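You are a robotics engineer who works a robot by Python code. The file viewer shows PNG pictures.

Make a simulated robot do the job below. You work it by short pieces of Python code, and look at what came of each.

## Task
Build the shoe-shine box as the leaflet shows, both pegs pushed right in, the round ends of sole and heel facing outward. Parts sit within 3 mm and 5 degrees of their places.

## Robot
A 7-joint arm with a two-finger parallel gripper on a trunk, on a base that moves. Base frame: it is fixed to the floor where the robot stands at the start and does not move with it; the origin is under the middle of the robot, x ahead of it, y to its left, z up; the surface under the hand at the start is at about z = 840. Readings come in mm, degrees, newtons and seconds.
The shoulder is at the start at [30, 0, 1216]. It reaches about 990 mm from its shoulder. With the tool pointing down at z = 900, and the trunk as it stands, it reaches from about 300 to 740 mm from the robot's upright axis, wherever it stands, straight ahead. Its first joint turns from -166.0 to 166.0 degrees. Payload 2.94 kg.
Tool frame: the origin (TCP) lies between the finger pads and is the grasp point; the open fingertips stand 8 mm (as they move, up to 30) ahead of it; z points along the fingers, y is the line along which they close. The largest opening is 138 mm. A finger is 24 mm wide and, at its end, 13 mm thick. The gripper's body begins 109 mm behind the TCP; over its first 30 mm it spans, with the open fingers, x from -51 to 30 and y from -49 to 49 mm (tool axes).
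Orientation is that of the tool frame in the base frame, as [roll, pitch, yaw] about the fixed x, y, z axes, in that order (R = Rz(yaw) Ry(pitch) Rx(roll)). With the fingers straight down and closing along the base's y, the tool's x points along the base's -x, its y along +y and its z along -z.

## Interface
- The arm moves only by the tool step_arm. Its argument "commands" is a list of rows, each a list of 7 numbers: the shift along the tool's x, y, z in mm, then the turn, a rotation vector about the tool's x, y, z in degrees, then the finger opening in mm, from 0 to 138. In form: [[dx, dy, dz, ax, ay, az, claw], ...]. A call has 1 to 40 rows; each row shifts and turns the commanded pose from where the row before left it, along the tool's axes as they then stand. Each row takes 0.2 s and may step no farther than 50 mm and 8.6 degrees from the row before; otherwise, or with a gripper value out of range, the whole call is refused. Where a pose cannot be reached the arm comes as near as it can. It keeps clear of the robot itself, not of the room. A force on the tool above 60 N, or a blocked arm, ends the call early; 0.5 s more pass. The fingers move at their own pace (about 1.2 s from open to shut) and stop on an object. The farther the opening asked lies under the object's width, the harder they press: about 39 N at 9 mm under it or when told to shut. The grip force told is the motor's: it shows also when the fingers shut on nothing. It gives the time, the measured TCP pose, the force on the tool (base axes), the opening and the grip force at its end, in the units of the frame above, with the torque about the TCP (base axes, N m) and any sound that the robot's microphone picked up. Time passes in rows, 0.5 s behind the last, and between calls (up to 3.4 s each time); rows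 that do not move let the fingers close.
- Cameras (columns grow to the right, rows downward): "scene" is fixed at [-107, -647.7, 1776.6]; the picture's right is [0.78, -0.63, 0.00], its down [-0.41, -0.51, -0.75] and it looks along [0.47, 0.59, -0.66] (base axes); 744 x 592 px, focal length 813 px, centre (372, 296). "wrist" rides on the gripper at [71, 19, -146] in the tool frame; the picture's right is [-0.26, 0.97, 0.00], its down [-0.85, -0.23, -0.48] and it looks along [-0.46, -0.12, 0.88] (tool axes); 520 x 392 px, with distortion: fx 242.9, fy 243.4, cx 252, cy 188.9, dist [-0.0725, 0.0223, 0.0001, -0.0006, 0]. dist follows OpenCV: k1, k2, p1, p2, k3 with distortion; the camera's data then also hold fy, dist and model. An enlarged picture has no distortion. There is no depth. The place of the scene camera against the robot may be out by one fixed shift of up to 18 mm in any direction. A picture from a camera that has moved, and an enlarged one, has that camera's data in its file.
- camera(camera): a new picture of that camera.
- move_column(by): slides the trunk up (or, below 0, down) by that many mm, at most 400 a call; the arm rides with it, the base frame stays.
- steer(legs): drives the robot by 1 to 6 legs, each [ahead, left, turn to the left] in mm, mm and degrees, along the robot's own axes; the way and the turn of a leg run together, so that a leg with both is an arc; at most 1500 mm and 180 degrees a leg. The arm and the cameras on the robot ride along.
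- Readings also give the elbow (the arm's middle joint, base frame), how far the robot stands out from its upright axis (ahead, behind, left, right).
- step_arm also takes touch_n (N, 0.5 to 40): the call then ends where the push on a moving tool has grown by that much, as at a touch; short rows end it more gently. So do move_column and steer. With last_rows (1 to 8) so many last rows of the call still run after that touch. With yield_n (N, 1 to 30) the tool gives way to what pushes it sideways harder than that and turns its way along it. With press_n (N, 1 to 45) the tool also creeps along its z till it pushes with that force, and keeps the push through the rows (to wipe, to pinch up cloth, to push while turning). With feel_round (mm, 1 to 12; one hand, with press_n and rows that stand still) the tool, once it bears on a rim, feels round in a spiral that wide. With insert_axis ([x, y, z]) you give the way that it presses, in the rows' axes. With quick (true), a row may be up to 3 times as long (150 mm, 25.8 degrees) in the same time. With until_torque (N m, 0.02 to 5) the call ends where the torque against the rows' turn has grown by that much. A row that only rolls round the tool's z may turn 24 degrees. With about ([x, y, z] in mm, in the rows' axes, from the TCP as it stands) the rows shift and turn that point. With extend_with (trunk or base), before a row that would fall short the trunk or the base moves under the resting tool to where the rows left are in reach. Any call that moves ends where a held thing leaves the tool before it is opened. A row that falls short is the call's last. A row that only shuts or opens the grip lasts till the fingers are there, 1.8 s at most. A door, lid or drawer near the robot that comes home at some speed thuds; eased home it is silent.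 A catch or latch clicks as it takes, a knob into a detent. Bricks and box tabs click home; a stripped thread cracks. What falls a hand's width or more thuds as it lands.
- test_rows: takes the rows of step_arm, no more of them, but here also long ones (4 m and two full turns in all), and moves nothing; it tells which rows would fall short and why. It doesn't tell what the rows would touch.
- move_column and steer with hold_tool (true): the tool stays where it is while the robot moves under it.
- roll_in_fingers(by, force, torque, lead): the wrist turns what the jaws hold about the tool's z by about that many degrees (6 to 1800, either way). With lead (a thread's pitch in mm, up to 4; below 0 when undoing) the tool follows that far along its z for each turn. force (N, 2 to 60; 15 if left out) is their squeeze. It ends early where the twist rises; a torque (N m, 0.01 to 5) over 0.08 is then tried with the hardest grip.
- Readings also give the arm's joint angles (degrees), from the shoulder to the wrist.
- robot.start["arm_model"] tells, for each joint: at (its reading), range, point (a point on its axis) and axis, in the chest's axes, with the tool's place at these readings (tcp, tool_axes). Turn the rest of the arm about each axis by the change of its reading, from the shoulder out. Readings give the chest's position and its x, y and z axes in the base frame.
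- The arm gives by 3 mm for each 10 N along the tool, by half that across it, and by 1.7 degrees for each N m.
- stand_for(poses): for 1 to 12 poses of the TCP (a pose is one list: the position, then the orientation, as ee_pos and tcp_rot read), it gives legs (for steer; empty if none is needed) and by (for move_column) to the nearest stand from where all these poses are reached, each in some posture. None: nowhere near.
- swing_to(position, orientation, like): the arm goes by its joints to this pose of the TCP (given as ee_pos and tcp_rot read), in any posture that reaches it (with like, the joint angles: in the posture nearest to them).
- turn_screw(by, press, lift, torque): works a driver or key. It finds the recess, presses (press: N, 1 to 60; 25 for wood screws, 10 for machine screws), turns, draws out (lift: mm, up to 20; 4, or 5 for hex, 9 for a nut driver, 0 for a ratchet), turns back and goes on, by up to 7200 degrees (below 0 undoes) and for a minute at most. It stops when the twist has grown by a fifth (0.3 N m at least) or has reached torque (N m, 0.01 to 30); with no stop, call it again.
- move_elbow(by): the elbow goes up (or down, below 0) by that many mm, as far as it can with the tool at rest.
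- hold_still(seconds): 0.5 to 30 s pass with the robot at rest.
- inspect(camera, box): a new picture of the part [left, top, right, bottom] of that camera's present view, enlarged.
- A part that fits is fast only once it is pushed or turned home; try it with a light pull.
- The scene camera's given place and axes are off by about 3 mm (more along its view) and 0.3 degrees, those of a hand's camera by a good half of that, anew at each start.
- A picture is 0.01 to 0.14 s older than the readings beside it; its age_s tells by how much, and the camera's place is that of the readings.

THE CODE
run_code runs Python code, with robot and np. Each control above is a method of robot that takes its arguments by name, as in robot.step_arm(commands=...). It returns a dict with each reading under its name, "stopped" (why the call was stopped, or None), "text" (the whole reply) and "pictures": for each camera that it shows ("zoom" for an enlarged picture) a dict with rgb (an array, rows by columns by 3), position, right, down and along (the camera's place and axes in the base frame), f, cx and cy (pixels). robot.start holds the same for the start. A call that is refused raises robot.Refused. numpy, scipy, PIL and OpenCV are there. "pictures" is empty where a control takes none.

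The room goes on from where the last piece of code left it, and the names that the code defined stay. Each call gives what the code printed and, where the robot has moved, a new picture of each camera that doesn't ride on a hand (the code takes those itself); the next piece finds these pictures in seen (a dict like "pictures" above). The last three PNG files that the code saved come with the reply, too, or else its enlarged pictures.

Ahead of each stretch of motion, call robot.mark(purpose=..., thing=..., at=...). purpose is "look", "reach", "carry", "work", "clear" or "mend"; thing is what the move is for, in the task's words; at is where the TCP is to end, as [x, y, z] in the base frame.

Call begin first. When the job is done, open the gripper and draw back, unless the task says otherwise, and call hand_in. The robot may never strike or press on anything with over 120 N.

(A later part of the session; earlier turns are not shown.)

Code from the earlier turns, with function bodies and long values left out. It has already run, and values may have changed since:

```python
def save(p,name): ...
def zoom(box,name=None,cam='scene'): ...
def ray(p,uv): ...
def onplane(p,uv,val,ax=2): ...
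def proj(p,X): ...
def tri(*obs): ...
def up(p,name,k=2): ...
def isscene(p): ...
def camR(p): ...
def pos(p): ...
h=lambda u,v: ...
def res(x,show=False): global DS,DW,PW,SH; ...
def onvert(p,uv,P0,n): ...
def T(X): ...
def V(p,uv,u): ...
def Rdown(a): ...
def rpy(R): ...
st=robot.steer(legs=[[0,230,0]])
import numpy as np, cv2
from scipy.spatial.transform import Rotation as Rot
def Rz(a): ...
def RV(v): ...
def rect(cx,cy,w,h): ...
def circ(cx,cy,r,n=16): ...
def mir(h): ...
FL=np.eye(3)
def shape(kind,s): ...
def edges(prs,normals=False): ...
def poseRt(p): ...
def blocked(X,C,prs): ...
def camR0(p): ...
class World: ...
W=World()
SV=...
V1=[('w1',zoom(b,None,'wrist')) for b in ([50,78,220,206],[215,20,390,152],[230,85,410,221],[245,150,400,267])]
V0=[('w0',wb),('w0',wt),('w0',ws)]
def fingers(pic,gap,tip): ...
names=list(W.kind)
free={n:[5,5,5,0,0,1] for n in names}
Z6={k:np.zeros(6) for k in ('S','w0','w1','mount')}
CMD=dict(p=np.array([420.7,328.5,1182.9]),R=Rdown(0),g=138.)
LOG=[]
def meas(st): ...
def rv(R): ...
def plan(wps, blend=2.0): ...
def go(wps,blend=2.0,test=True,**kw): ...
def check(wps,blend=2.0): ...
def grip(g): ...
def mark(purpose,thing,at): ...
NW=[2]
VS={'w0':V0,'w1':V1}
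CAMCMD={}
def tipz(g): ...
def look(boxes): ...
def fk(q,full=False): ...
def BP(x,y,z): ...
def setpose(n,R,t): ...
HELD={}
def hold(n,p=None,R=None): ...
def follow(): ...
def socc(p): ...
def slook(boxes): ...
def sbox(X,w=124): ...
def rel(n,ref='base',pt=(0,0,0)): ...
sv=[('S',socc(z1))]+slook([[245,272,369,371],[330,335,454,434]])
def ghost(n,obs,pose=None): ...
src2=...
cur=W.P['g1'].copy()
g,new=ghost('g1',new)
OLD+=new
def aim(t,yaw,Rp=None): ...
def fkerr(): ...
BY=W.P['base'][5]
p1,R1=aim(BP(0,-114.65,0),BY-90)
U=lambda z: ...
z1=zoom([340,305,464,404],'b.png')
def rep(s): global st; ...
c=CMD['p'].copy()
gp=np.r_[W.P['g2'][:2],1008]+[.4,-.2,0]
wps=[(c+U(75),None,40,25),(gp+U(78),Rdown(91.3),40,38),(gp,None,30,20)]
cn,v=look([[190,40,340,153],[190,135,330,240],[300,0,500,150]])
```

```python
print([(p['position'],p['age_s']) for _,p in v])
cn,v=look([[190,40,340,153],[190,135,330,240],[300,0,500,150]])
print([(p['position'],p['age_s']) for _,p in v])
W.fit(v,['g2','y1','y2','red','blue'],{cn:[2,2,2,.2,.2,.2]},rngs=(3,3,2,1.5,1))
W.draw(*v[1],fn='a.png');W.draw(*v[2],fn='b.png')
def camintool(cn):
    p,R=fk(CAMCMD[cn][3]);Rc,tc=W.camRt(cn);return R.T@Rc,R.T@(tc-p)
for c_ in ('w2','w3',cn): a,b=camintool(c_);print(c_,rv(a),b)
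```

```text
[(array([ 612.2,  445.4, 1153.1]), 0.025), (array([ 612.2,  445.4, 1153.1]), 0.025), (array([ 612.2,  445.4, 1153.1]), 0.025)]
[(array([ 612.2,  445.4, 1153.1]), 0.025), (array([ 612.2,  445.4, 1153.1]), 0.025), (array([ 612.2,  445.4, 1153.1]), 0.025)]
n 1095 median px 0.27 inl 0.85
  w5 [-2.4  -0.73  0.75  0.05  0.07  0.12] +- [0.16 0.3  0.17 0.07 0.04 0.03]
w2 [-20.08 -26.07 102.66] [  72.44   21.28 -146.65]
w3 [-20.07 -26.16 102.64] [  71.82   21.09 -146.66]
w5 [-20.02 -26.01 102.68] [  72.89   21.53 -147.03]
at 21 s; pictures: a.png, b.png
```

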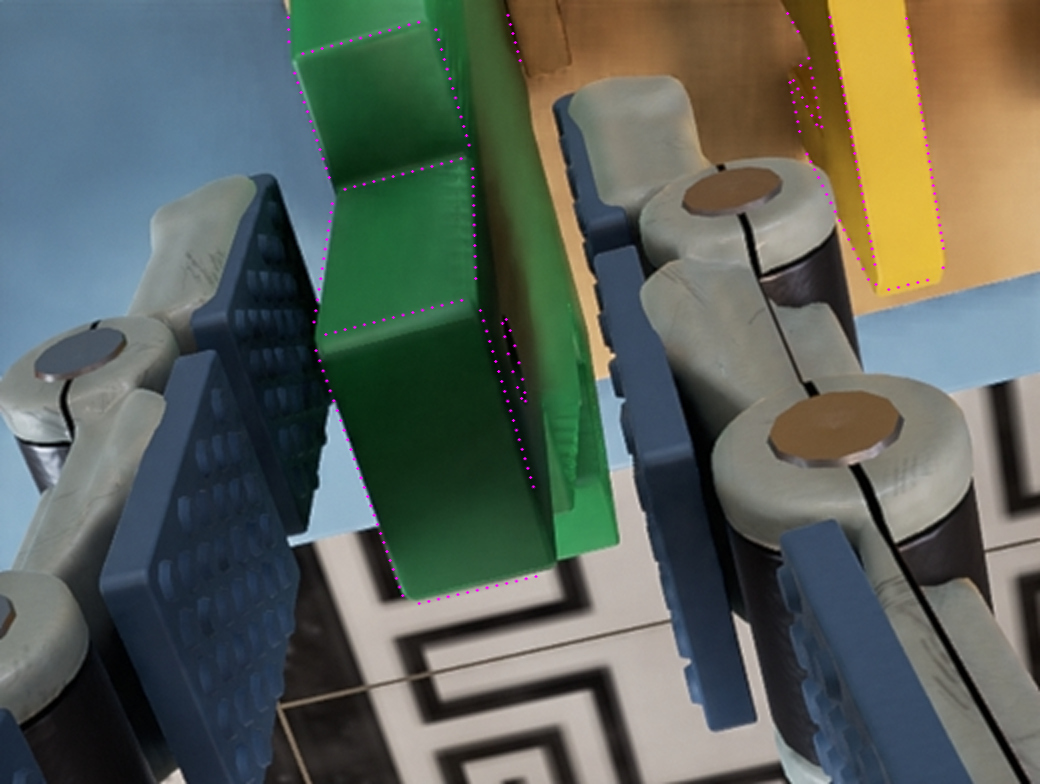

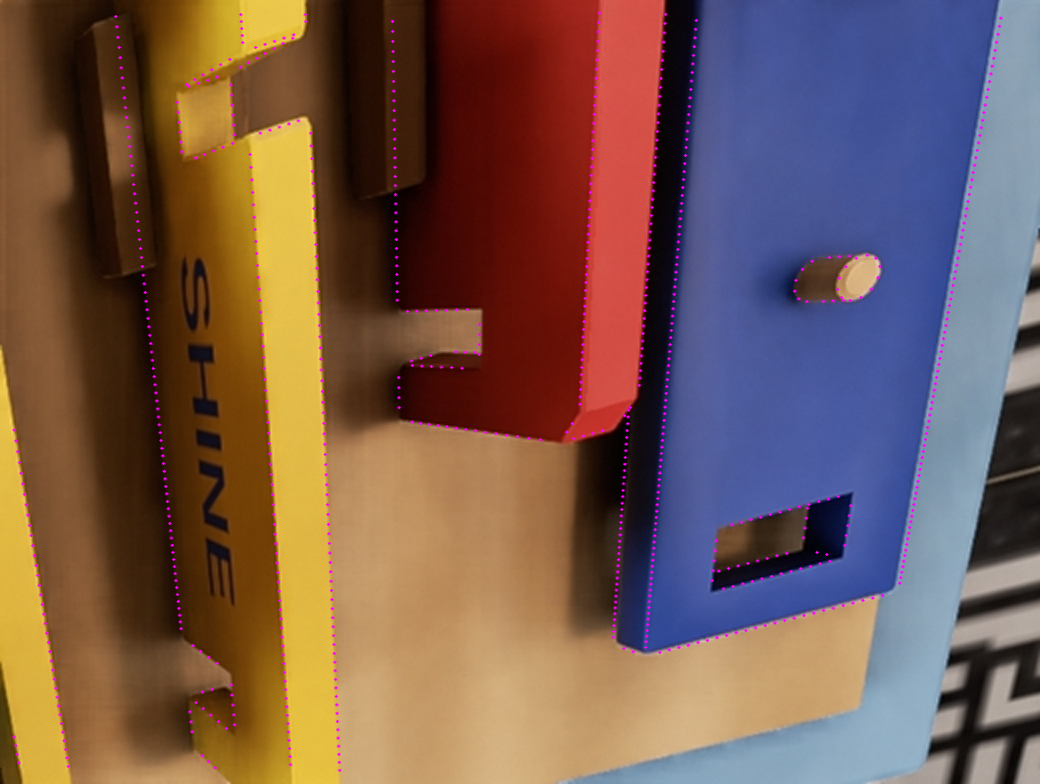

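```python
CT=np.array([72.4,21.3,-146.8]);CR=RV([-20.06,-26.08,102.66])
def look(boxes):
    cn='w%d'%NW[0];NW[0]+=1
    v=[(cn,zoom(b,None,'wrist')) for b in boxes];p,R=fk(st['joint angles'])
    W.cam[cn]=(R@CR,p+R@CT,None);W.P[cn]=np.zeros(6);VS[cn]=v;Z6[cn]=np.zeros(6)
    g=st['finger_gap']
    for _,q in v: q['occ']=[(R,p,[([rect(0,sg*(g/2+9),28,18.5)],-100,tipz(g)+1,FL) for sg in (1,-1)]+[([rect(0,sg*(g/2+14),34,24)],-100,5,FL) for sg in (1,-1)]+[([rect(-10,0,84,100)],-150,-107,FL)])]
    CAMCMD[cn]=(CMD['p'].copy(),CMD['R'].copy(),meas(st),list(st['joint angles']))
    return cn,v
def follow():
    p,R=fk(st['joint angles']);setpose(HELD['n'],R@HELD['R'],p+R@HELD['t'])
def go(wps,blend=2.0,**kw):
    rows,end,A=plan(wps,blend)
    s=robot.step_arm(commands=rows,**kw)
    if s['stopped']: p,R=fk(s['joint angles']);CMD.update(p=p,R=R,g=end['g']);print('aim was',end['p'])
    else: CMD.update(end)
    return rep(s)
grip(0)
assert 9<st['finger_gap']<16
hold('g2',*fk(st['joint angles']))
p1,R1=aim(BP(0,114.65,0),BY-90)
mark('carry','second green end',p1)
go([(gp+U(30),None,None,15),(gp+[-8,-8,95],None,None,30),(p1+U(92),R1,None,38),(p1+U(26),None,None,20)])
follow()
cn,v=look([[190,50,330,156],[205,85,292,151],[310,10,520,168],[60,90,230,218]])
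sv=slook([sbox(BP(0,114.65,50)),sbox(BP(0,-114.65,0))])
W.fit(v+sv,['base','g2','y1','y2','red','blue'],{cn:[.6,.6,.6,.1,.1,.1],'g2':[3,3,3,1,1,1],'base':[.5,.5,0,0,0,.2]},rngs=(2,1.5,1,.7),mean=Z6)
print(rel('g2'),rel('g2',pt=(0,0,-18)))
W.draw(*sv[0],fn='a.png');W.draw(*v[1],fn='b.png')
```

```text
t 22.2 ee [628.6, 516.9, 1007.7] fk [ 627.82  517.03 1007.23] err [-0.62 -0.49 -0.77] [ 0.04  0.2  -0.08] F [-0.07, -0.1, -0.06] T [-0.01, 0.01, 0.04] gap 14.0 39.0 stop None q [-12.3, 61.9, 31.6, 52.4, -28.9, 72.2, -53.1] chest [0.5, 229.9, 1215.5]
t 26.8 ee [437.4, 197.0, 1035.1] fk [ 437.01  196.7  1033.44] err [ 0.33 -0.66  0.37] [ 0.01 -0.03  0.06] F [0.6, -0.6, -1.9] T [0.0, 0.01, -0.03] gap 14.0 39.0 stop None q [18.7, 19.7, 15.9, 119.2, -7.6, 42.0, -1.2] chest [0.7, 229.9, 1214.9]
n 2098 median px 0.23 inl 0.91
  w6 [ 0.08 -0.1  -0.92  0.04  0.05 -0.04] +- [0.25 0.22 0.17 0.04 0.05 0.02]
  g2 [437.7  196.71 893.02  -0.11  -0.15 -86.65] +- [0.1  0.09 0.12 0.08 0.04 0.06]
  base [444.16  82.67 867.39   0.     0.     3.46] +- [0.15 0.07 0.   0.   0.   0.05]
[  0.44 114.23  25.63] [  0.4  114.18   7.63]
at 27 s; pictures: scene, a.png, b.png
```

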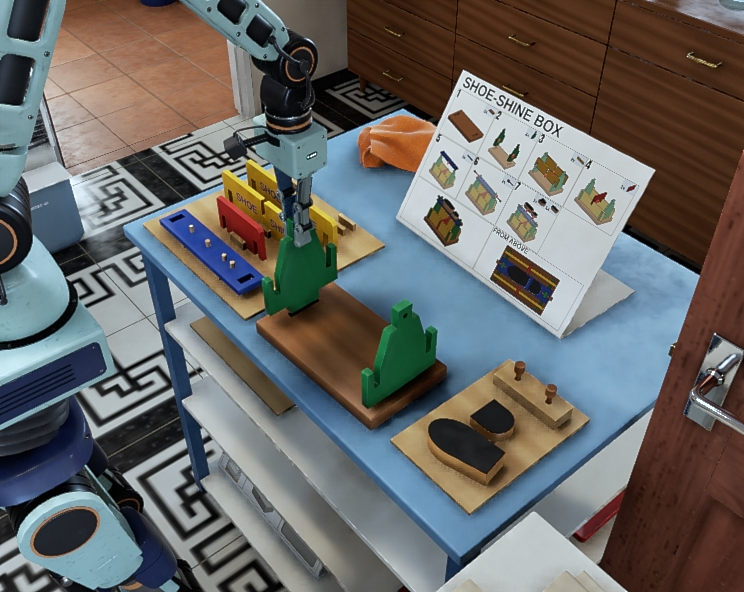

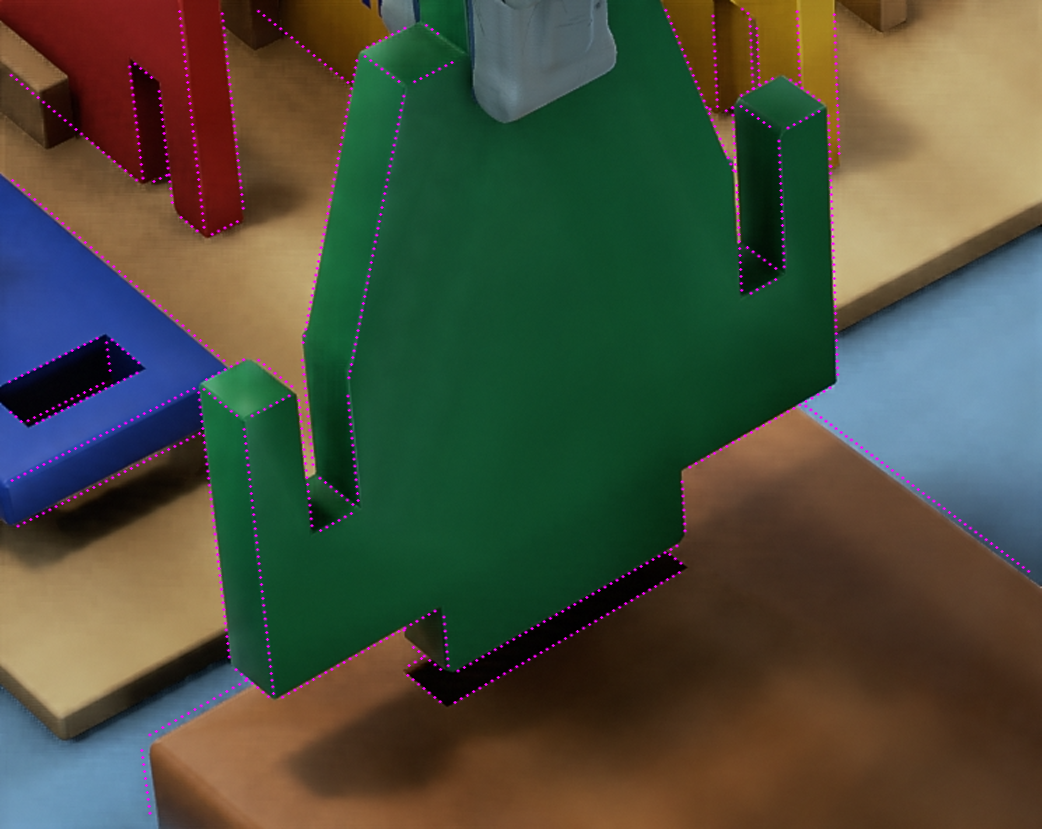

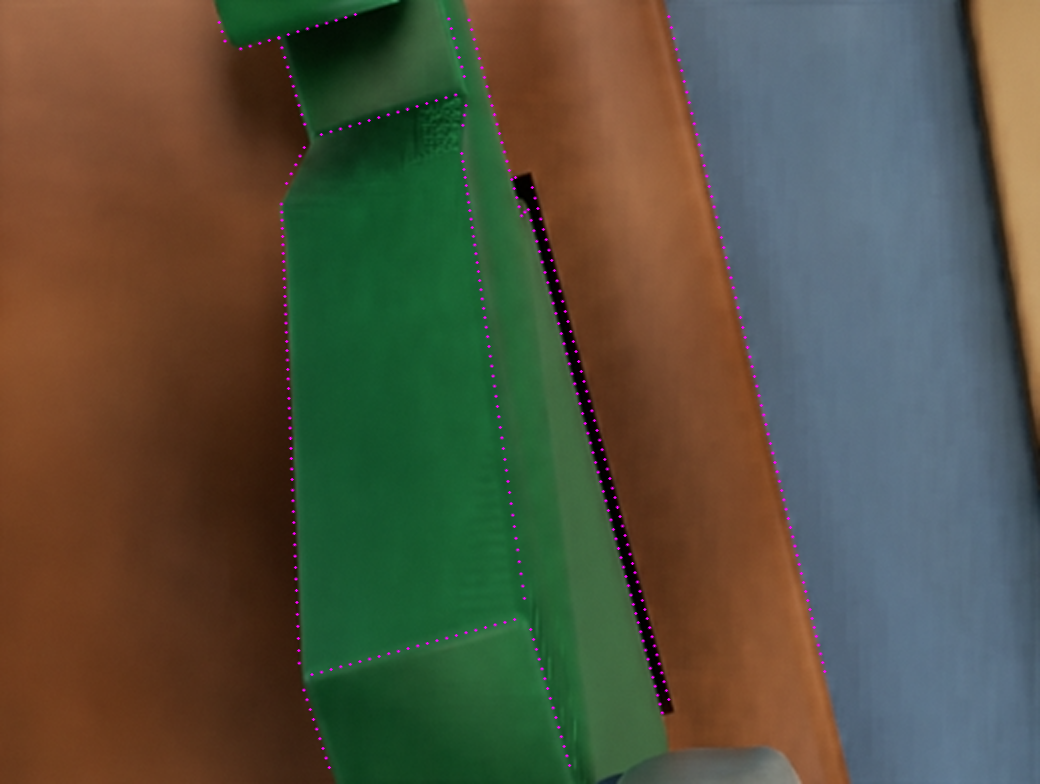

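```python
hold('g2');BY=W.P['base'][5]
p1,R1=aim(BP(0,114.6,0),BY-90);print(p1)
mark('carry','second green end',p1)
go([(p1+U(22),R1,None,3),(p1+U(16),None,None,2.5),(p1-U(2),None,None,4.5)],blend=.5,touch_n=8)
follow()
sv=slook([sbox(BP(0,114.65,50)),sbox(BP(0,-114.65,30)),sbox(BP(0,-114.65,110))])
cn,v=look([[190,50,330,156],[310,10,520,168],[40,90,230,233],[0,190,160,311]])
W.fit(v+sv,['base','g1','g2','y1','y2','red','blue'],{cn:[.6,.6,.6,.1,.1,.1],'g2':[2,2,2,1,1,1],'g1':[1,1,1,1,1,1],'base':[.5,.5,0,0,0,.2]},rngs=(2,1.5,1,.7),mean=Z6)
print(rel('g2'),rel('g1'))
W.draw(*sv[0],fn='a.png');W.draw(*v[2],fn='b.png')
```

```text
[ 435.97  197.32 1007.44]
aim was [ 435.97  197.32 1005.44]
t 29.4 ee [436.5, 197.0, 1007.9] fk [ 436.66  196.81 1007.13] err [0. 0. 0.] [0. 0. 0.] F [-0.8, -0.7, 0.6] T [0.01, -0.05, 0.0] gap 14.0 38.5 stop stopped in row 9: the force on the tool changed by as much as was asked; the commanded pose now lies on the row's line, as far along as the tool got q [19.4, 22.9, 16.8, 120.3, -10.1, 38.0, 0.9] chest [0.4, 229.9, 1215.7]
    {'stopped in row 9': "the force on the tool changed by as much as was asked; the commanded pose now lies on the row's line, as far along as the tool got"}
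n 2557 median px 0.22 inl 0.91
  w7 [ 0.11 -0.3   0.03  0.06  0.03 -0.06] +- [0.24 0.2  0.15 0.03 0.05 0.02]
  g2 [437.75 196.99 867.47   0.     0.01 -86.66] +- [0.11 0.13 0.15 0.09 0.07 0.07]
  g1 [451.55 -31.97 867.62  -0.02  -0.08 -86.39] +- [0.12 0.12 0.15 0.05 0.05 0.05]
  base [444.22  82.64 867.39   0.     0.     3.47] +- [0.13 0.07 0.   0.   0.   0.04]
[  0.45 114.53   0.07] [   0.38 -114.84    0.23]
at 29 s; pictures: scene, a.png, b.png
```

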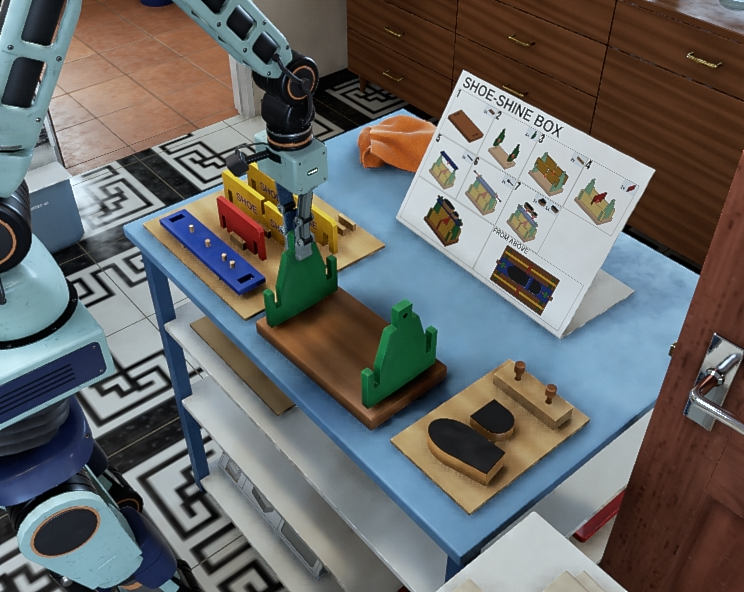

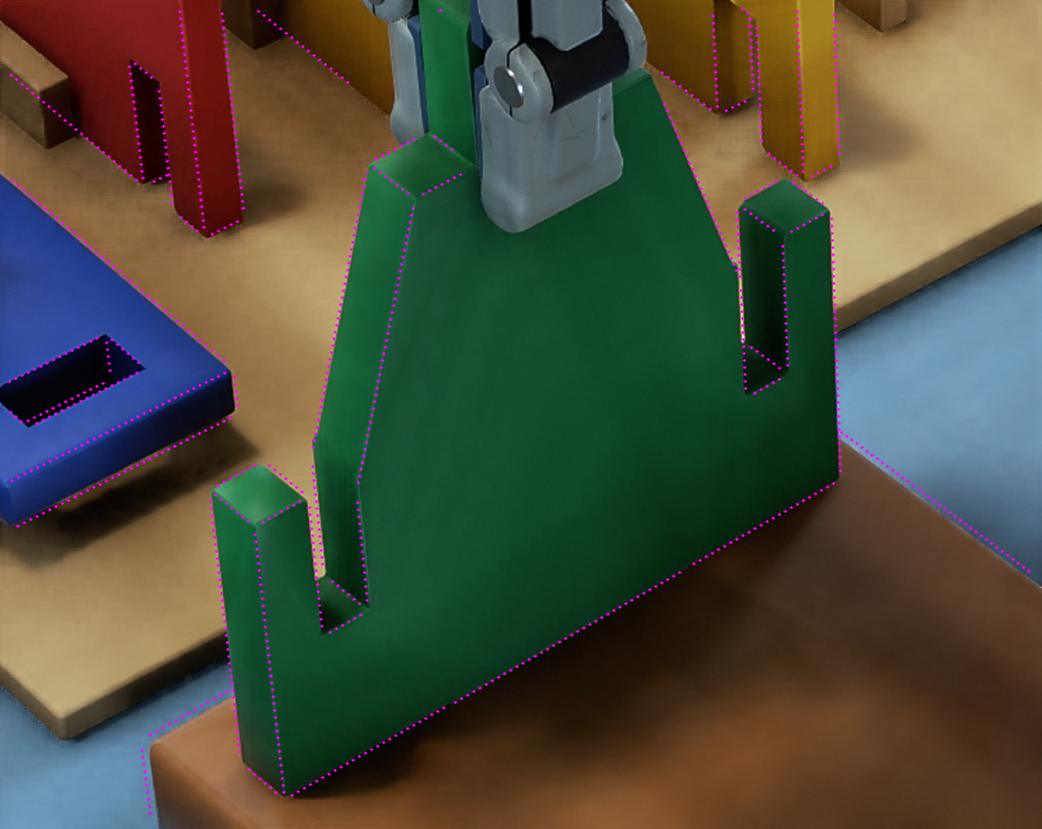

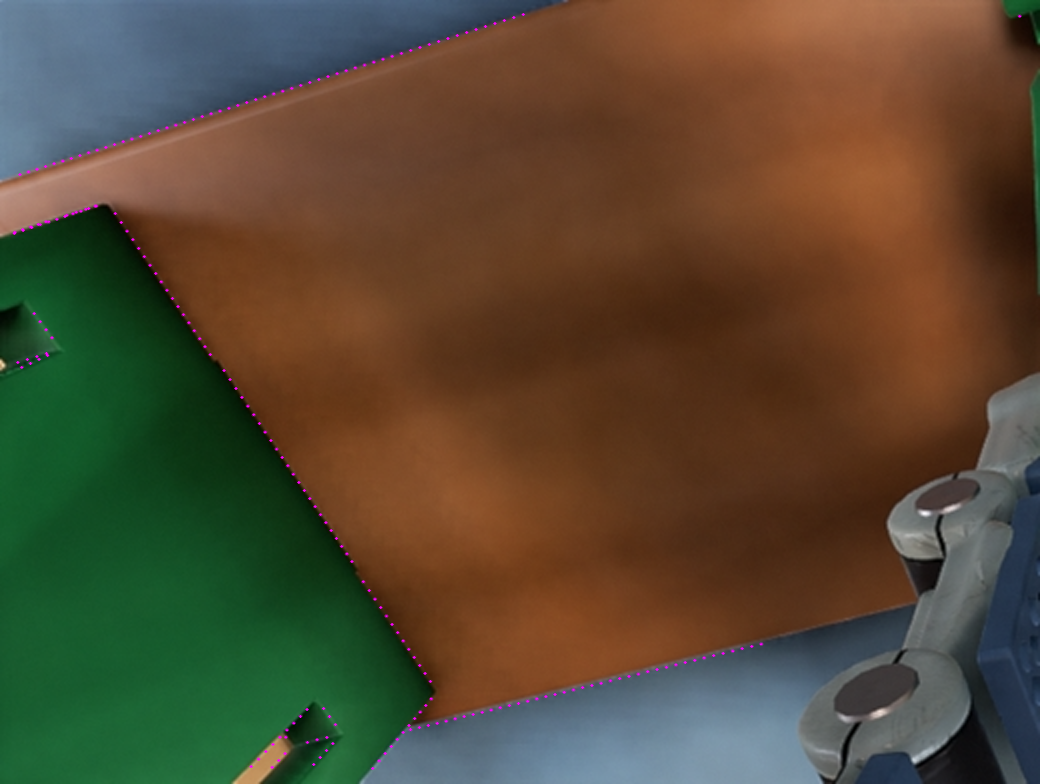

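```python
CMD['p']=np.r_[p1[:2],CMD['p'][2]];CMD['R']=R1
def go(wps,blend=2.0,**kw):
    rows,end,A=plan(wps,blend)
    s=robot.step_arm(commands=rows,**kw)
    if s['stopped']:
        p,R=fk(s['joint angles']);print('aim was',end['p'])
        if "row's line" in s['stopped']:
            i=int(s['stopped'].split('row ')[1].split(':')[0]);a,b=A[i-1,:3],A[i,:3];d=(b-a)/np.linalg.norm(b-a)
            p=a+d*np.dot(p-a,d);R=Rot.from_quat(A[i,3:7]).as_matrix()
        CMD.update(p=p,R=R,g=end['g'])
    else: CMD.update(end)
    return rep(s)
def sdist(X,prs):
    out=np.full(len(X),1e9)
    for loops,lo,hi,M in prs:
        P=X@M;p=P[:,:2]
        E0=np.vstack([np.array(L,float) for L in loops]);E1=np.vstack([np.roll(np.array(L,float),-1,0) for L in loops]);e=E1-E0
        t=np.clip(((p[:,None]-E0)*e).sum(2)/(e*e).sum(1),0,1);d=np.linalg.norm(p[:,None]-E0-t[...,None]*e,axis=2).min(1)
        ins=(((E0[None,:,1]>p[:,None,1])!=(E1[None,:,1]>p[:,None,1]))&(p[:,None,0]<E0[None,:,0]+(p[:,None,1]-E0[None,:,1])*e[None,:,0]/(e[None,:,1]+1e-12))).sum(1)%2==1
        d=np.where(ins,-d,d);dz=np.maximum(lo-P[:,2],P[:,2]-hi)
        out=np.minimum(out,np.minimum(np.maximum(d,dz),0)+np.hypot(np.maximum(d,0),np.maximum(dz,0)))
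    return out
def epts(prs,step=5):
    A,B=edges(prs);return np.vstack([np.linspace(a,b,max(2,int(np.linalg.norm(b-a)/step)+1)) for a,b in zip(A,B)])
def handprs(g):
    tz=tipz(g)
    return [([rect(0,sg*(g/2+6.5),24,13)],tz-30,tz,FL) for sg in (1,-1)]+[([rect(0,sg*(g/2+12),30,24)],-109,tz-24,FL) for sg in (1,-1)]+[([rect(-10.5,0,81,98)],-190,-109,FL),([rect(80,21,42,42)],-182,-135,FL),([circ(0,0,48,8)],-320,-190,FL)]
def clear(wps,held=None,skip=(),blend=2.0):
    rows,end,A=plan(wps,blend);out=[]
    A=np.array([np.interp(np.arange(0,len(A)-.9,.5),np.arange(len(A)),A[:,j]) for j in range(8)]).T
    for a in A:
        R=Rot.from_quat(a[3:7]).as_matrix();X=epts(handprs(max(a[7],st['finger_gap'] if held else 0)),8)
        if held: X=np.vstack([X,epts(W.prs(held))@HELD['R'].T+HELD['t']])
        X=X@R.T+a[:3];best=(999,'')
        for n in W.kind:
            if n in W.ghost or n==held or n in skip: continue
            R2,t2=poseRt(W.P[n]);Y=(X-t2)@R2;Y=Y[np.linalg.norm(Y,axis=1)<260]
            if len(Y): best=min(best,(sdist(Y,W.prs(n)).min(),n))
        out.append('%.0f%s'%best)
    print(len(rows),'rows',robot.test_rows(commands=rows)['text'],'|',' '.join(out))
c=CMD['p'].copy()
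mark('clear','second green end',c+U(70))
grip(30)
gp=np.r_[W.P['y2'][:2],906]
wps=[(c+U(68),None,36,25),(gp+[-30,-50,135],Rdown(80),36,38),(gp+U(70),Rdown(91.5),None,30),(gp,None,26,20)]
clear(wps)
```

```text
t 29.9 ee [436.5, 196.9, 1008.0] fk [ 435.85  197.71 1006.79] err [-0.12  0.39 -0.35] [-0.07  0.09  0.1 ] F [-0.26, -0.48, -0.1] T [0.0, 0.01, 0.03] gap 30.2 0.1 stop None q [19.4, 22.9, 16.9, 120.4, -10.1, 38.0, 0.9] chest [0.5, 229.9, 1215.7]
21 rows every row is in reach | 7g2 8g2 8g2 8g2 8g2 9g2 10g2 12g2 17g2 18g2 18g2 16g2 17g2 24g2 34g2 46g2 58g2 71g2 82g2 94g2 105y1 103y1 102y1 100y1 98y1 96y1 93y2 86y2 80y2 69y2 59y2 48y2 38y2 29y2 21y2 13y2 11y2 10y2 9y2 9y2 8y2 8y2 8y2
at 30 s; pictures: scene
```

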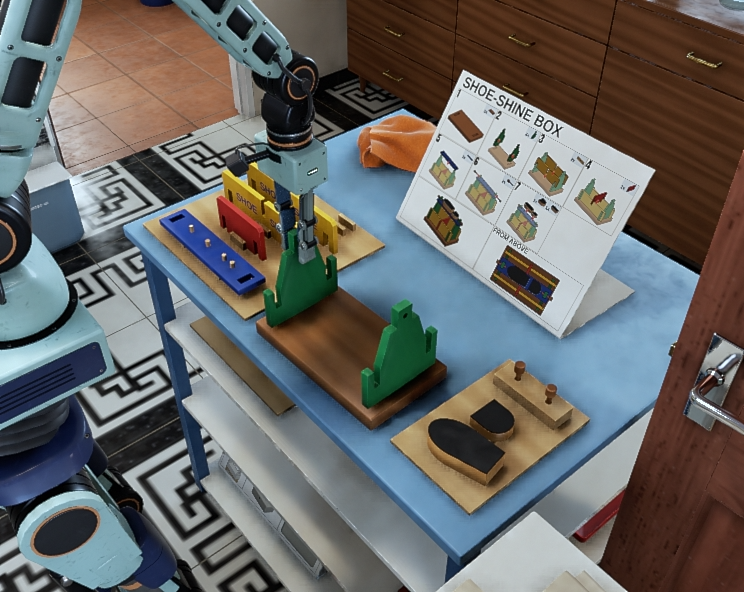

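```python
mark('reach','yellow side',gp)
go(wps)
grip(0)
assert 6<st['finger_gap']<12
hold('y2',*fk(st['joint angles']));print(HELD)
p1,R1=aim(BP(52.3,-.1,0),BY)
wps=[(gp+U(28),None,None,15),(gp+[-5,-40,85],None,None,32),(p1+[22,75,106],R1,None,38),(p1+[1,0,100],None,None,28),(p1+U(77),None,None,12)]
clear(wps,'y2')
w=robot.camera(camera='wrist')['pictures']['wrist']; up(w,'a.png')
```

```text
t 34.6 ee [574.6, 429.8, 908.2] fk [574.63 430.03 906.98] err [ 0.99 -1.21  0.98] [-0.05 -0.02 -0.22] F [0.6, -0.5, 0.4] T [0.01, -0.01, -0.04] gap 25.7 0.1 stop None q [-1.2, 57.5, 30.1, 81.8, -33.7, 49.8, -49.5] chest [0.5, 229.9, 1215.1]
t 35.3 ee [574.5, 429.8, 908.0] fk [573.74 429.7  906.02] err [ 0.1  -1.53  0.02] [-0.12  0.15 -0.12] F [0.08, 0.09, 0.3] T [-0.01, 0.0, -0.01] gap 9.9 39.0 stop None q [-1.2, 57.6, 30.1, 81.8, -33.7, 49.9, -49.6] chest [0.5, 229.9, 1215.1]
{'n': 'y2', 'R': array([[-0., -1.,  0.],
       [-1.,  0.,  0.],
       [-0., -0., -1.]]), 't': array([-1.65, -0.08, 55.81])}
18 rows every row is in reach | 21y1 21y1 21y1 21y1 21y1 21y1 24y1 30y1 31y1 35y1 39y1 38y1 38y1 36y1 35y1 35y1 35y1 36y1 37g2 35g2 34g2 33g2 34g2 34g2 35g2 33g2 29g2 25g2 20g1 16g1 13g1 10g1 8g1 6g1 5g1 5g1 4g1
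at 35 s; pictures: scene, a.png
```

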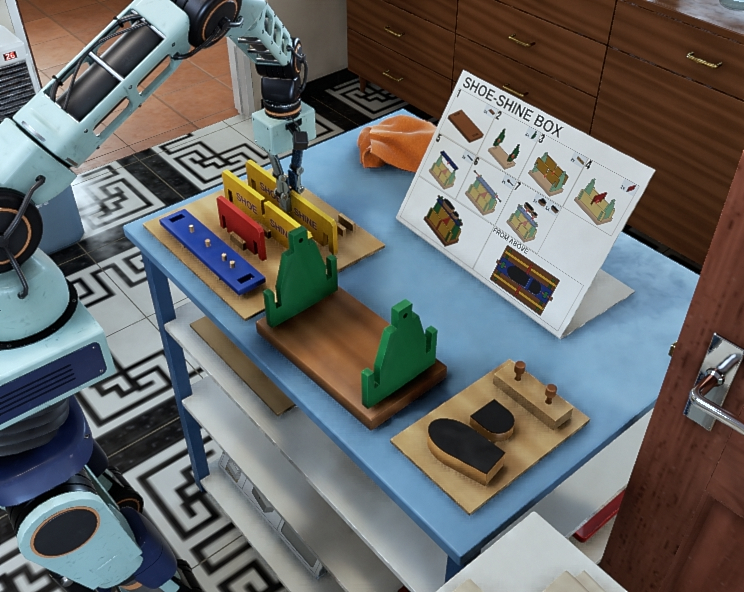

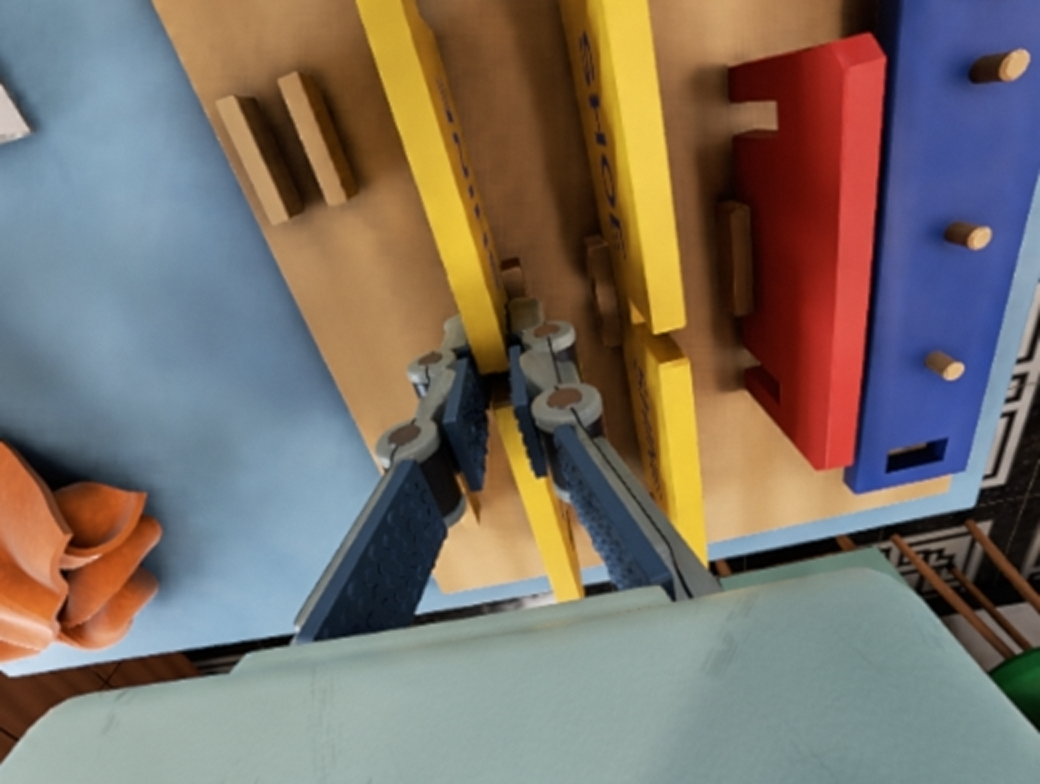

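```python
mark('carry','yellow side',p1)
go(wps);follow()
WB=[[100,0,310,158],[260,0,520,196],[200,180,360,300],[300,150,520,316]]
cn,v=look(WB)
sv=slook([sbox(BP(20,114,75)),sbox(BP(20,-114,75)),sbox(BP(50,0,100))])
CW=[.6,.6,.6,.1,.1,.1]
W.fit(v+sv,['base','g1','g2','y2'],{cn:CW,'y2':[3,3,3,1,1,1],'g2':[.2,.2,0,.1,.3,.2],'g1':[.2,.2,0,.1,.3,.2]},rngs=(2.5,2,1.5,1,.7),mean=Z6)
for y in (-114.6,114.6): print(rel('y2',pt=(0,y,35)))
for n in ('g1','g2'): print(rel(n,pt=(0,51.9,50)),rel(n,pt=(0,-51.9,50)))
W.draw(*sv[0],fn='a.png');W.draw(*sv[1],fn='b.png');W.draw(*v[0],fn='c.png')
```

```text
t 39.2 ee [496.0, 84.5, 1001.1] fk [ 496.05   83.77 1000.48] err [-0.53 -0.4   0.28] [-0.17 -0.13 -0.17] F [0.4, 0.4, -1.0] T [0.01, 0.01, -0.01] gap 9.9 38.3 stop None q [43.6, 37.0, 34.5, 103.8, -27.8, 47.8, -88.4] chest [0.7, 229.8, 1215.6]
n 2030 median px 0.21 inl 0.94
  w8 [ 0.18  0.42  0.07  0.02 -0.04 -0.01] +- [0.29 0.31 0.26 0.06 0.06 0.05]
  y2 [496.12  85.67 945.21  -0.11  -0.41   3.2 ] +- [0.18 0.23 0.25 0.05 0.07 0.03]
  g2 [437.76 196.98 867.47  -0.02  -0.06 -86.65] +- [0.09 0.12 0.   0.05 0.07 0.07]
  g1 [451.55 -32.01 867.62  -0.02  -0.08 -86.36] +- [0.1  0.09 0.   0.05 0.05 0.06]
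[  51.2  -114.64  113.03]
[ 52.28 114.55 112.61]
[  52.3  -114.66   50.21] [ -51.5  -114.98   50.24]
[ 52.37 114.47  50.05] [-51.43 114.67  50.09]
at 39 s; pictures: scene, a.png, b.png, c.png
```

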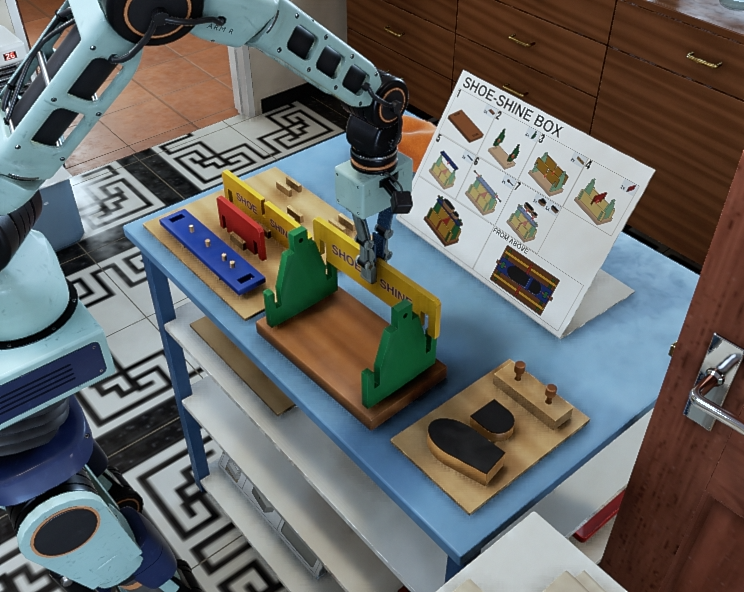

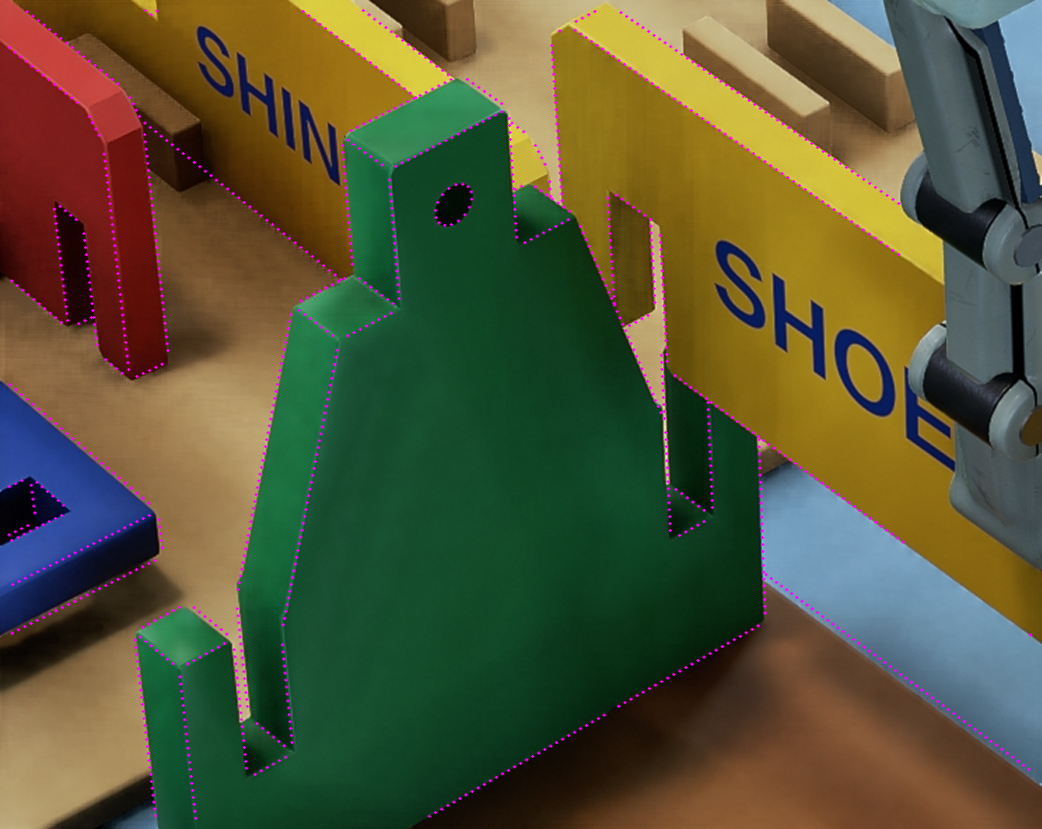

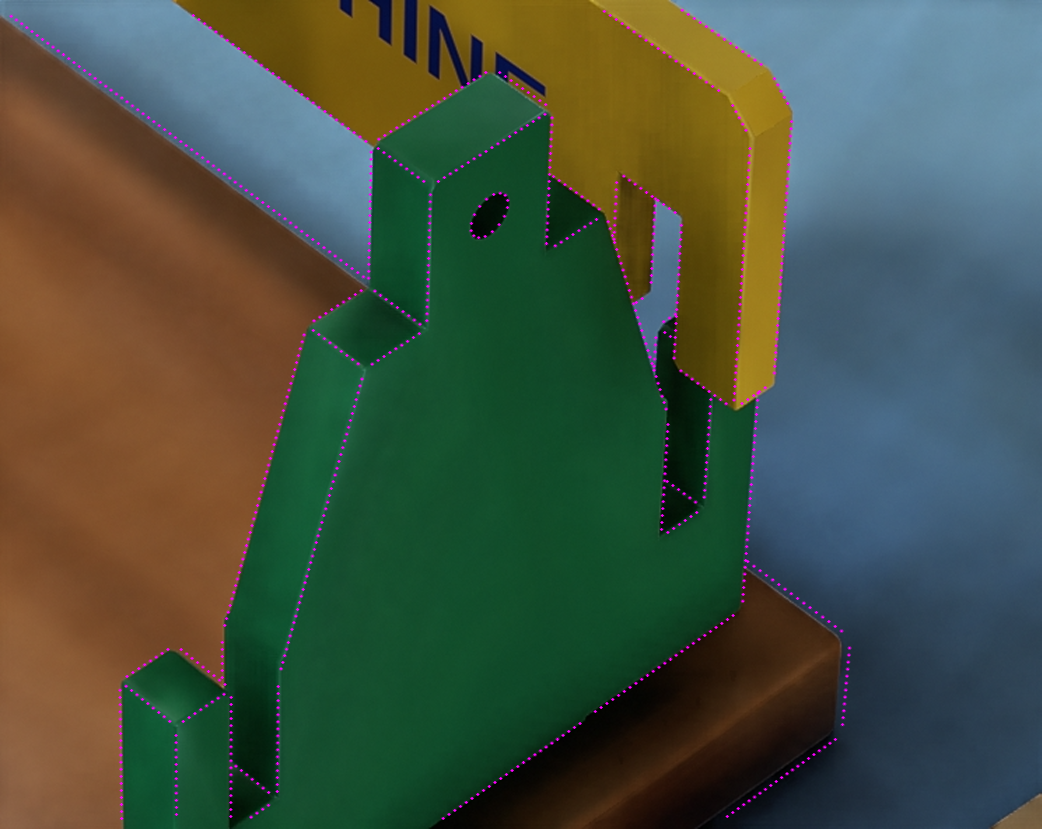

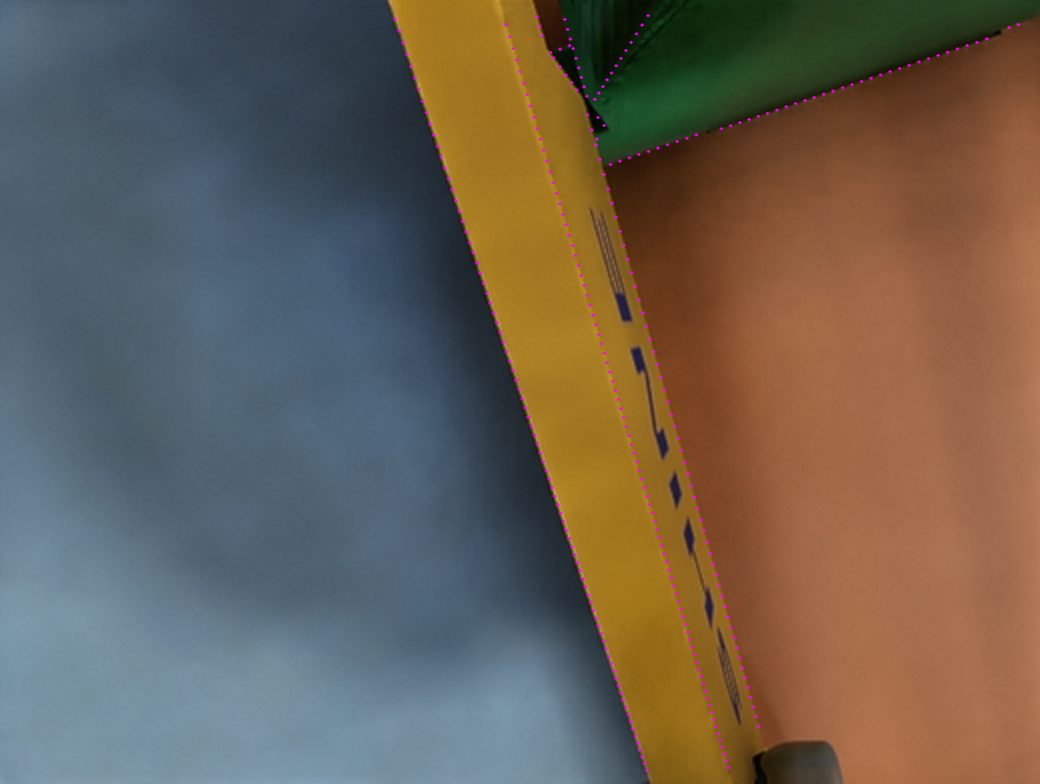

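```python
def holdmix(n,k=.5):
    p,R=fk(st['joint angles']);hold(n,CMD['p']+k*(p-CMD['p']),RV(k*rv(R@CMD['R'].T))@CMD['R'])
holdmix('y2',.3)
p1,R1=aim(BP(52.33,-.1,0),BY)
mark('carry','yellow side',p1)
go([(p1+U(62),R1,None,5),(p1+U(38),None,None,5),(p1+U(31),None,None,3),(p1-U(2),None,None,5)],blend=.5,touch_n=8)
follow()
def fitside(n):
    global cn,v,sv
    cn,v=look(WB)
    sv=slook([sbox(BP(0,114,55)),sbox(BP(0,-114,55)),sbox(BP(0,0,40))])
    W.fit(v+sv,['base','g1','g2',n],{cn:CW,n:[3,3,3,1,1,1],'g2':[.3,.3,0,.1,.3,.2],'g1':[.3,.3,0,.1,.3,.2],'base':[.3,.3,0,0,0,.1]},rngs=(2.5,2,1.5,1,.7),mean=Z6)
    for y in (-114.6,114.6): print(rel(n,pt=(0,y,35)))
    for m in ('g1','g2'): print(rel(m,pt=(0,51.9,50)),rel(m,pt=(0,-51.9,50)))
    W.draw(*sv[0],fn='a.png');W.draw(*sv[1],fn='b.png')
fitside('y2')
```

```text
t 43.1 ee [499.1, 83.5, 924.4] fk [496.93  84.98 922.8 ] err [-0.24  0.98  2.34] [-0.01 -0.11  0.17] F [0.0, 0.5, 6.6] T [-0.01, 0.05, -0.03] gap 9.9 38.3 stop None q [39.4, 45.3, 29.1, 103.9, -33.0, 39.9, -85.0] chest [-0.1, 230.1, 1215.8]
n 1638 median px 0.2 inl 0.93
  w9 [ 0.02 -0.32  0.77 -0.02  0.01 -0.08] +- [0.26 0.27 0.25 0.07 0.07 0.05]
  y2 [496.38  86.03 868.24   0.05   0.07   3.6 ] +- [0.18 0.23 0.28 0.08 0.08 0.05]
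  g2 [437.49 197.05 867.47  -0.    -0.1  -86.48] +- [0.11 0.14 0.   0.07 0.09 0.1 ]
  g1 [451.54 -31.98 867.62  -0.01  -0.08 -86.34] +- [0.11 0.1  0.   0.06 0.05 0.07]
  base [444.25  82.64 867.39   0.     0.     3.52] +- [0.19 0.08 0.   0.   0.   0.07]
[  52.43 -114.44   35.75]
[ 52.12 114.76  35.94]
[  52.15 -114.65   50.22] [ -51.65 -114.91   50.24]
[ 52.18 114.7   50.07] [-51.62 114.69  50.07]
at 43 s; pictures: scene, a.png, b.png
```

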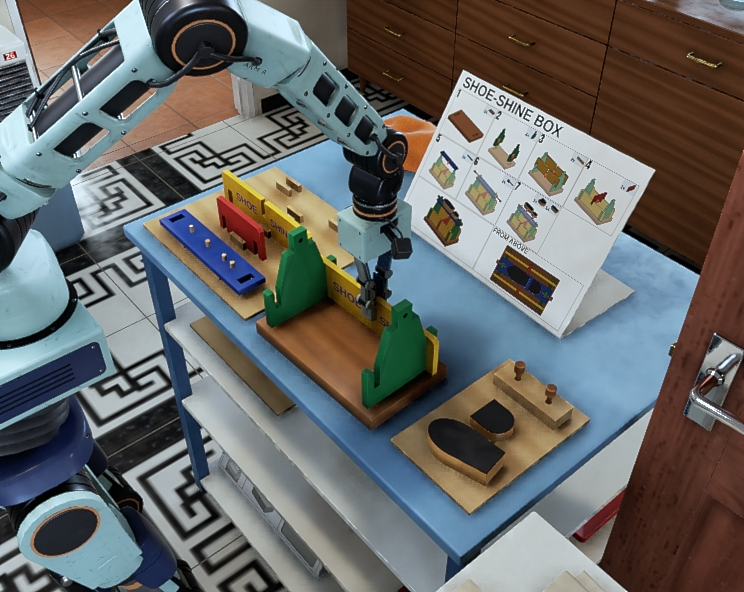

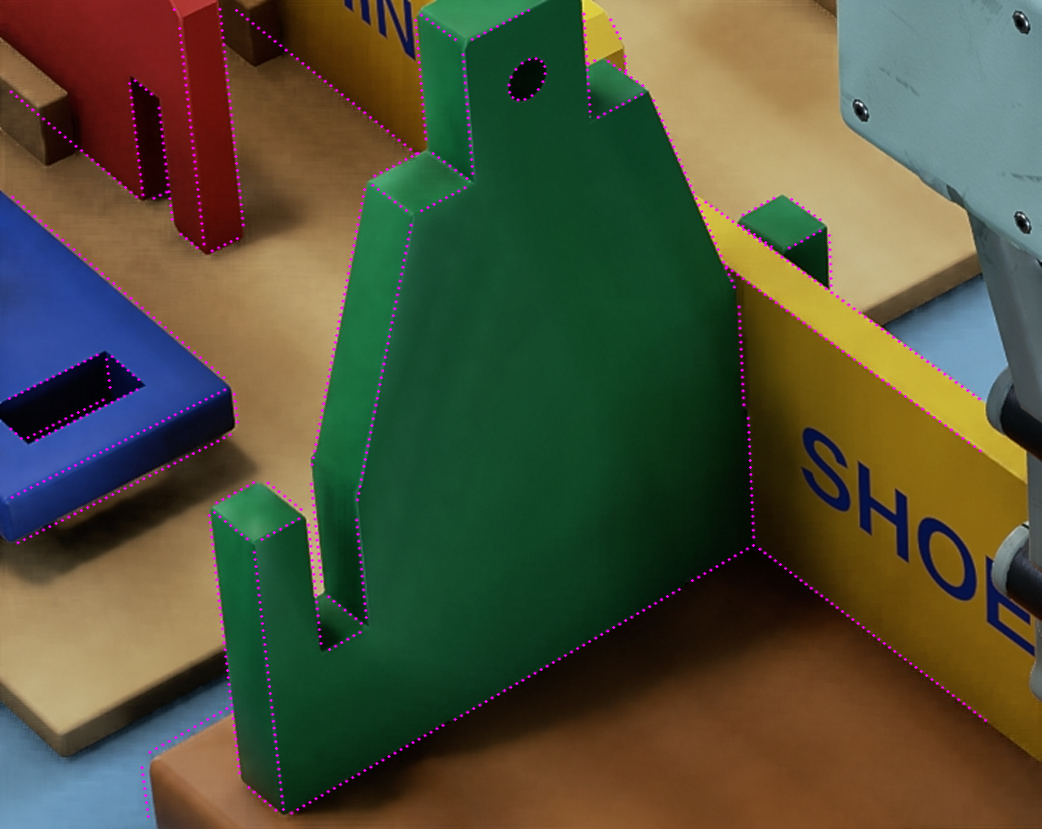

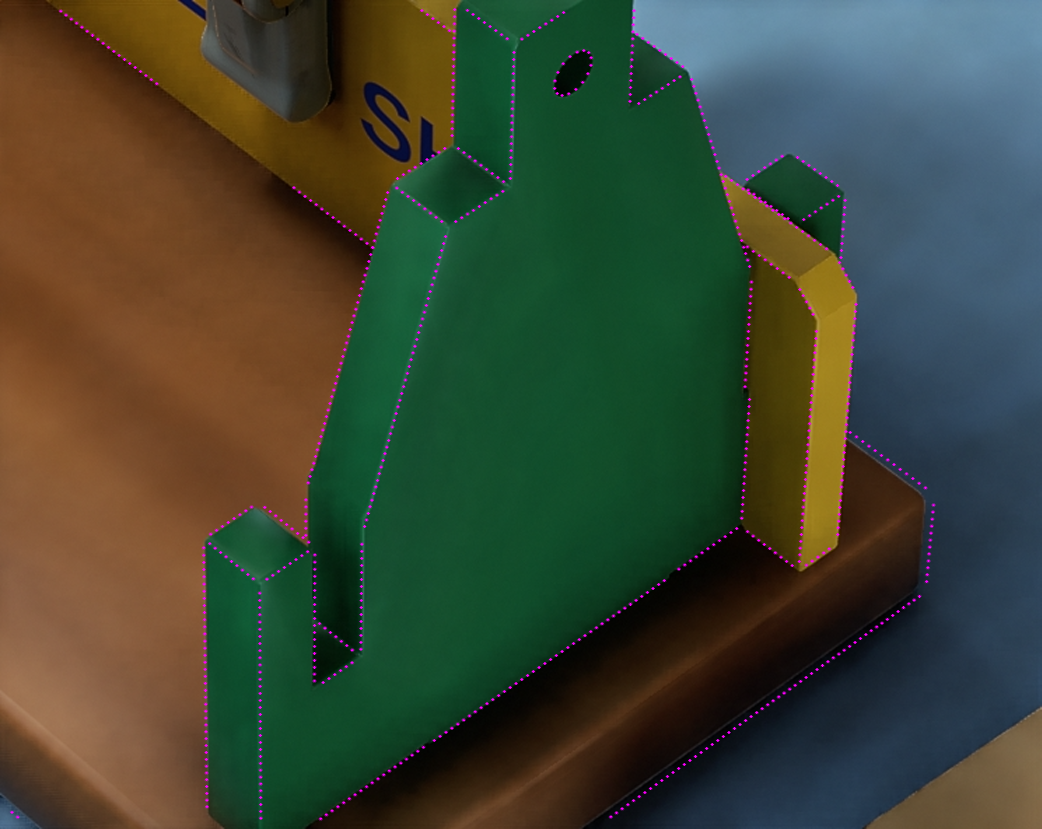

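```python
c=CMD['p'].copy();BY=W.P['base'][5]
mark('clear','yellow side',c+U(70))
grip(26)
gp=np.r_[W.P['y1'][:2],906]+[-.2,.6,0]
wps=[(c+U(62),None,28,25),(BP(82,114,135),Rdown(92.5),28,38),(gp+[0,-25,80],Rdown(91.7),30,38),(gp+U(50),None,None,28),(gp,None,26,20)]
clear(wps)
```

```text
t 44.3 ee [499.0, 83.6, 924.3] fk [497.11  84.   924.01] err [-0.07 -0.    3.55] [-0.09 -0.27  0.  ] F [-0.32, -0.01, 0.2] T [0.01, 0.0, 0.01] gap 25.2 0.1 stop None q [39.5, 45.1, 29.1, 104.0, -33.0, 39.8, -84.9] chest [0.5, 229.9, 1215.6]
17 rows every row is in reach | 7y2 7y2 7y2 8y2 8y2 8y2 9y2 12y2 19y2 22y2 26y2 22g2 10g2 13g2 16g2 19g2 32g2 49y2 48y1 46y1 45y1 44y1 42y1 39y1 36y1 28y1 21y1 13y1 9y1 9y1 9y1 8y1 8y1 8y1 8y1
at 44 s; pictures: scene
```

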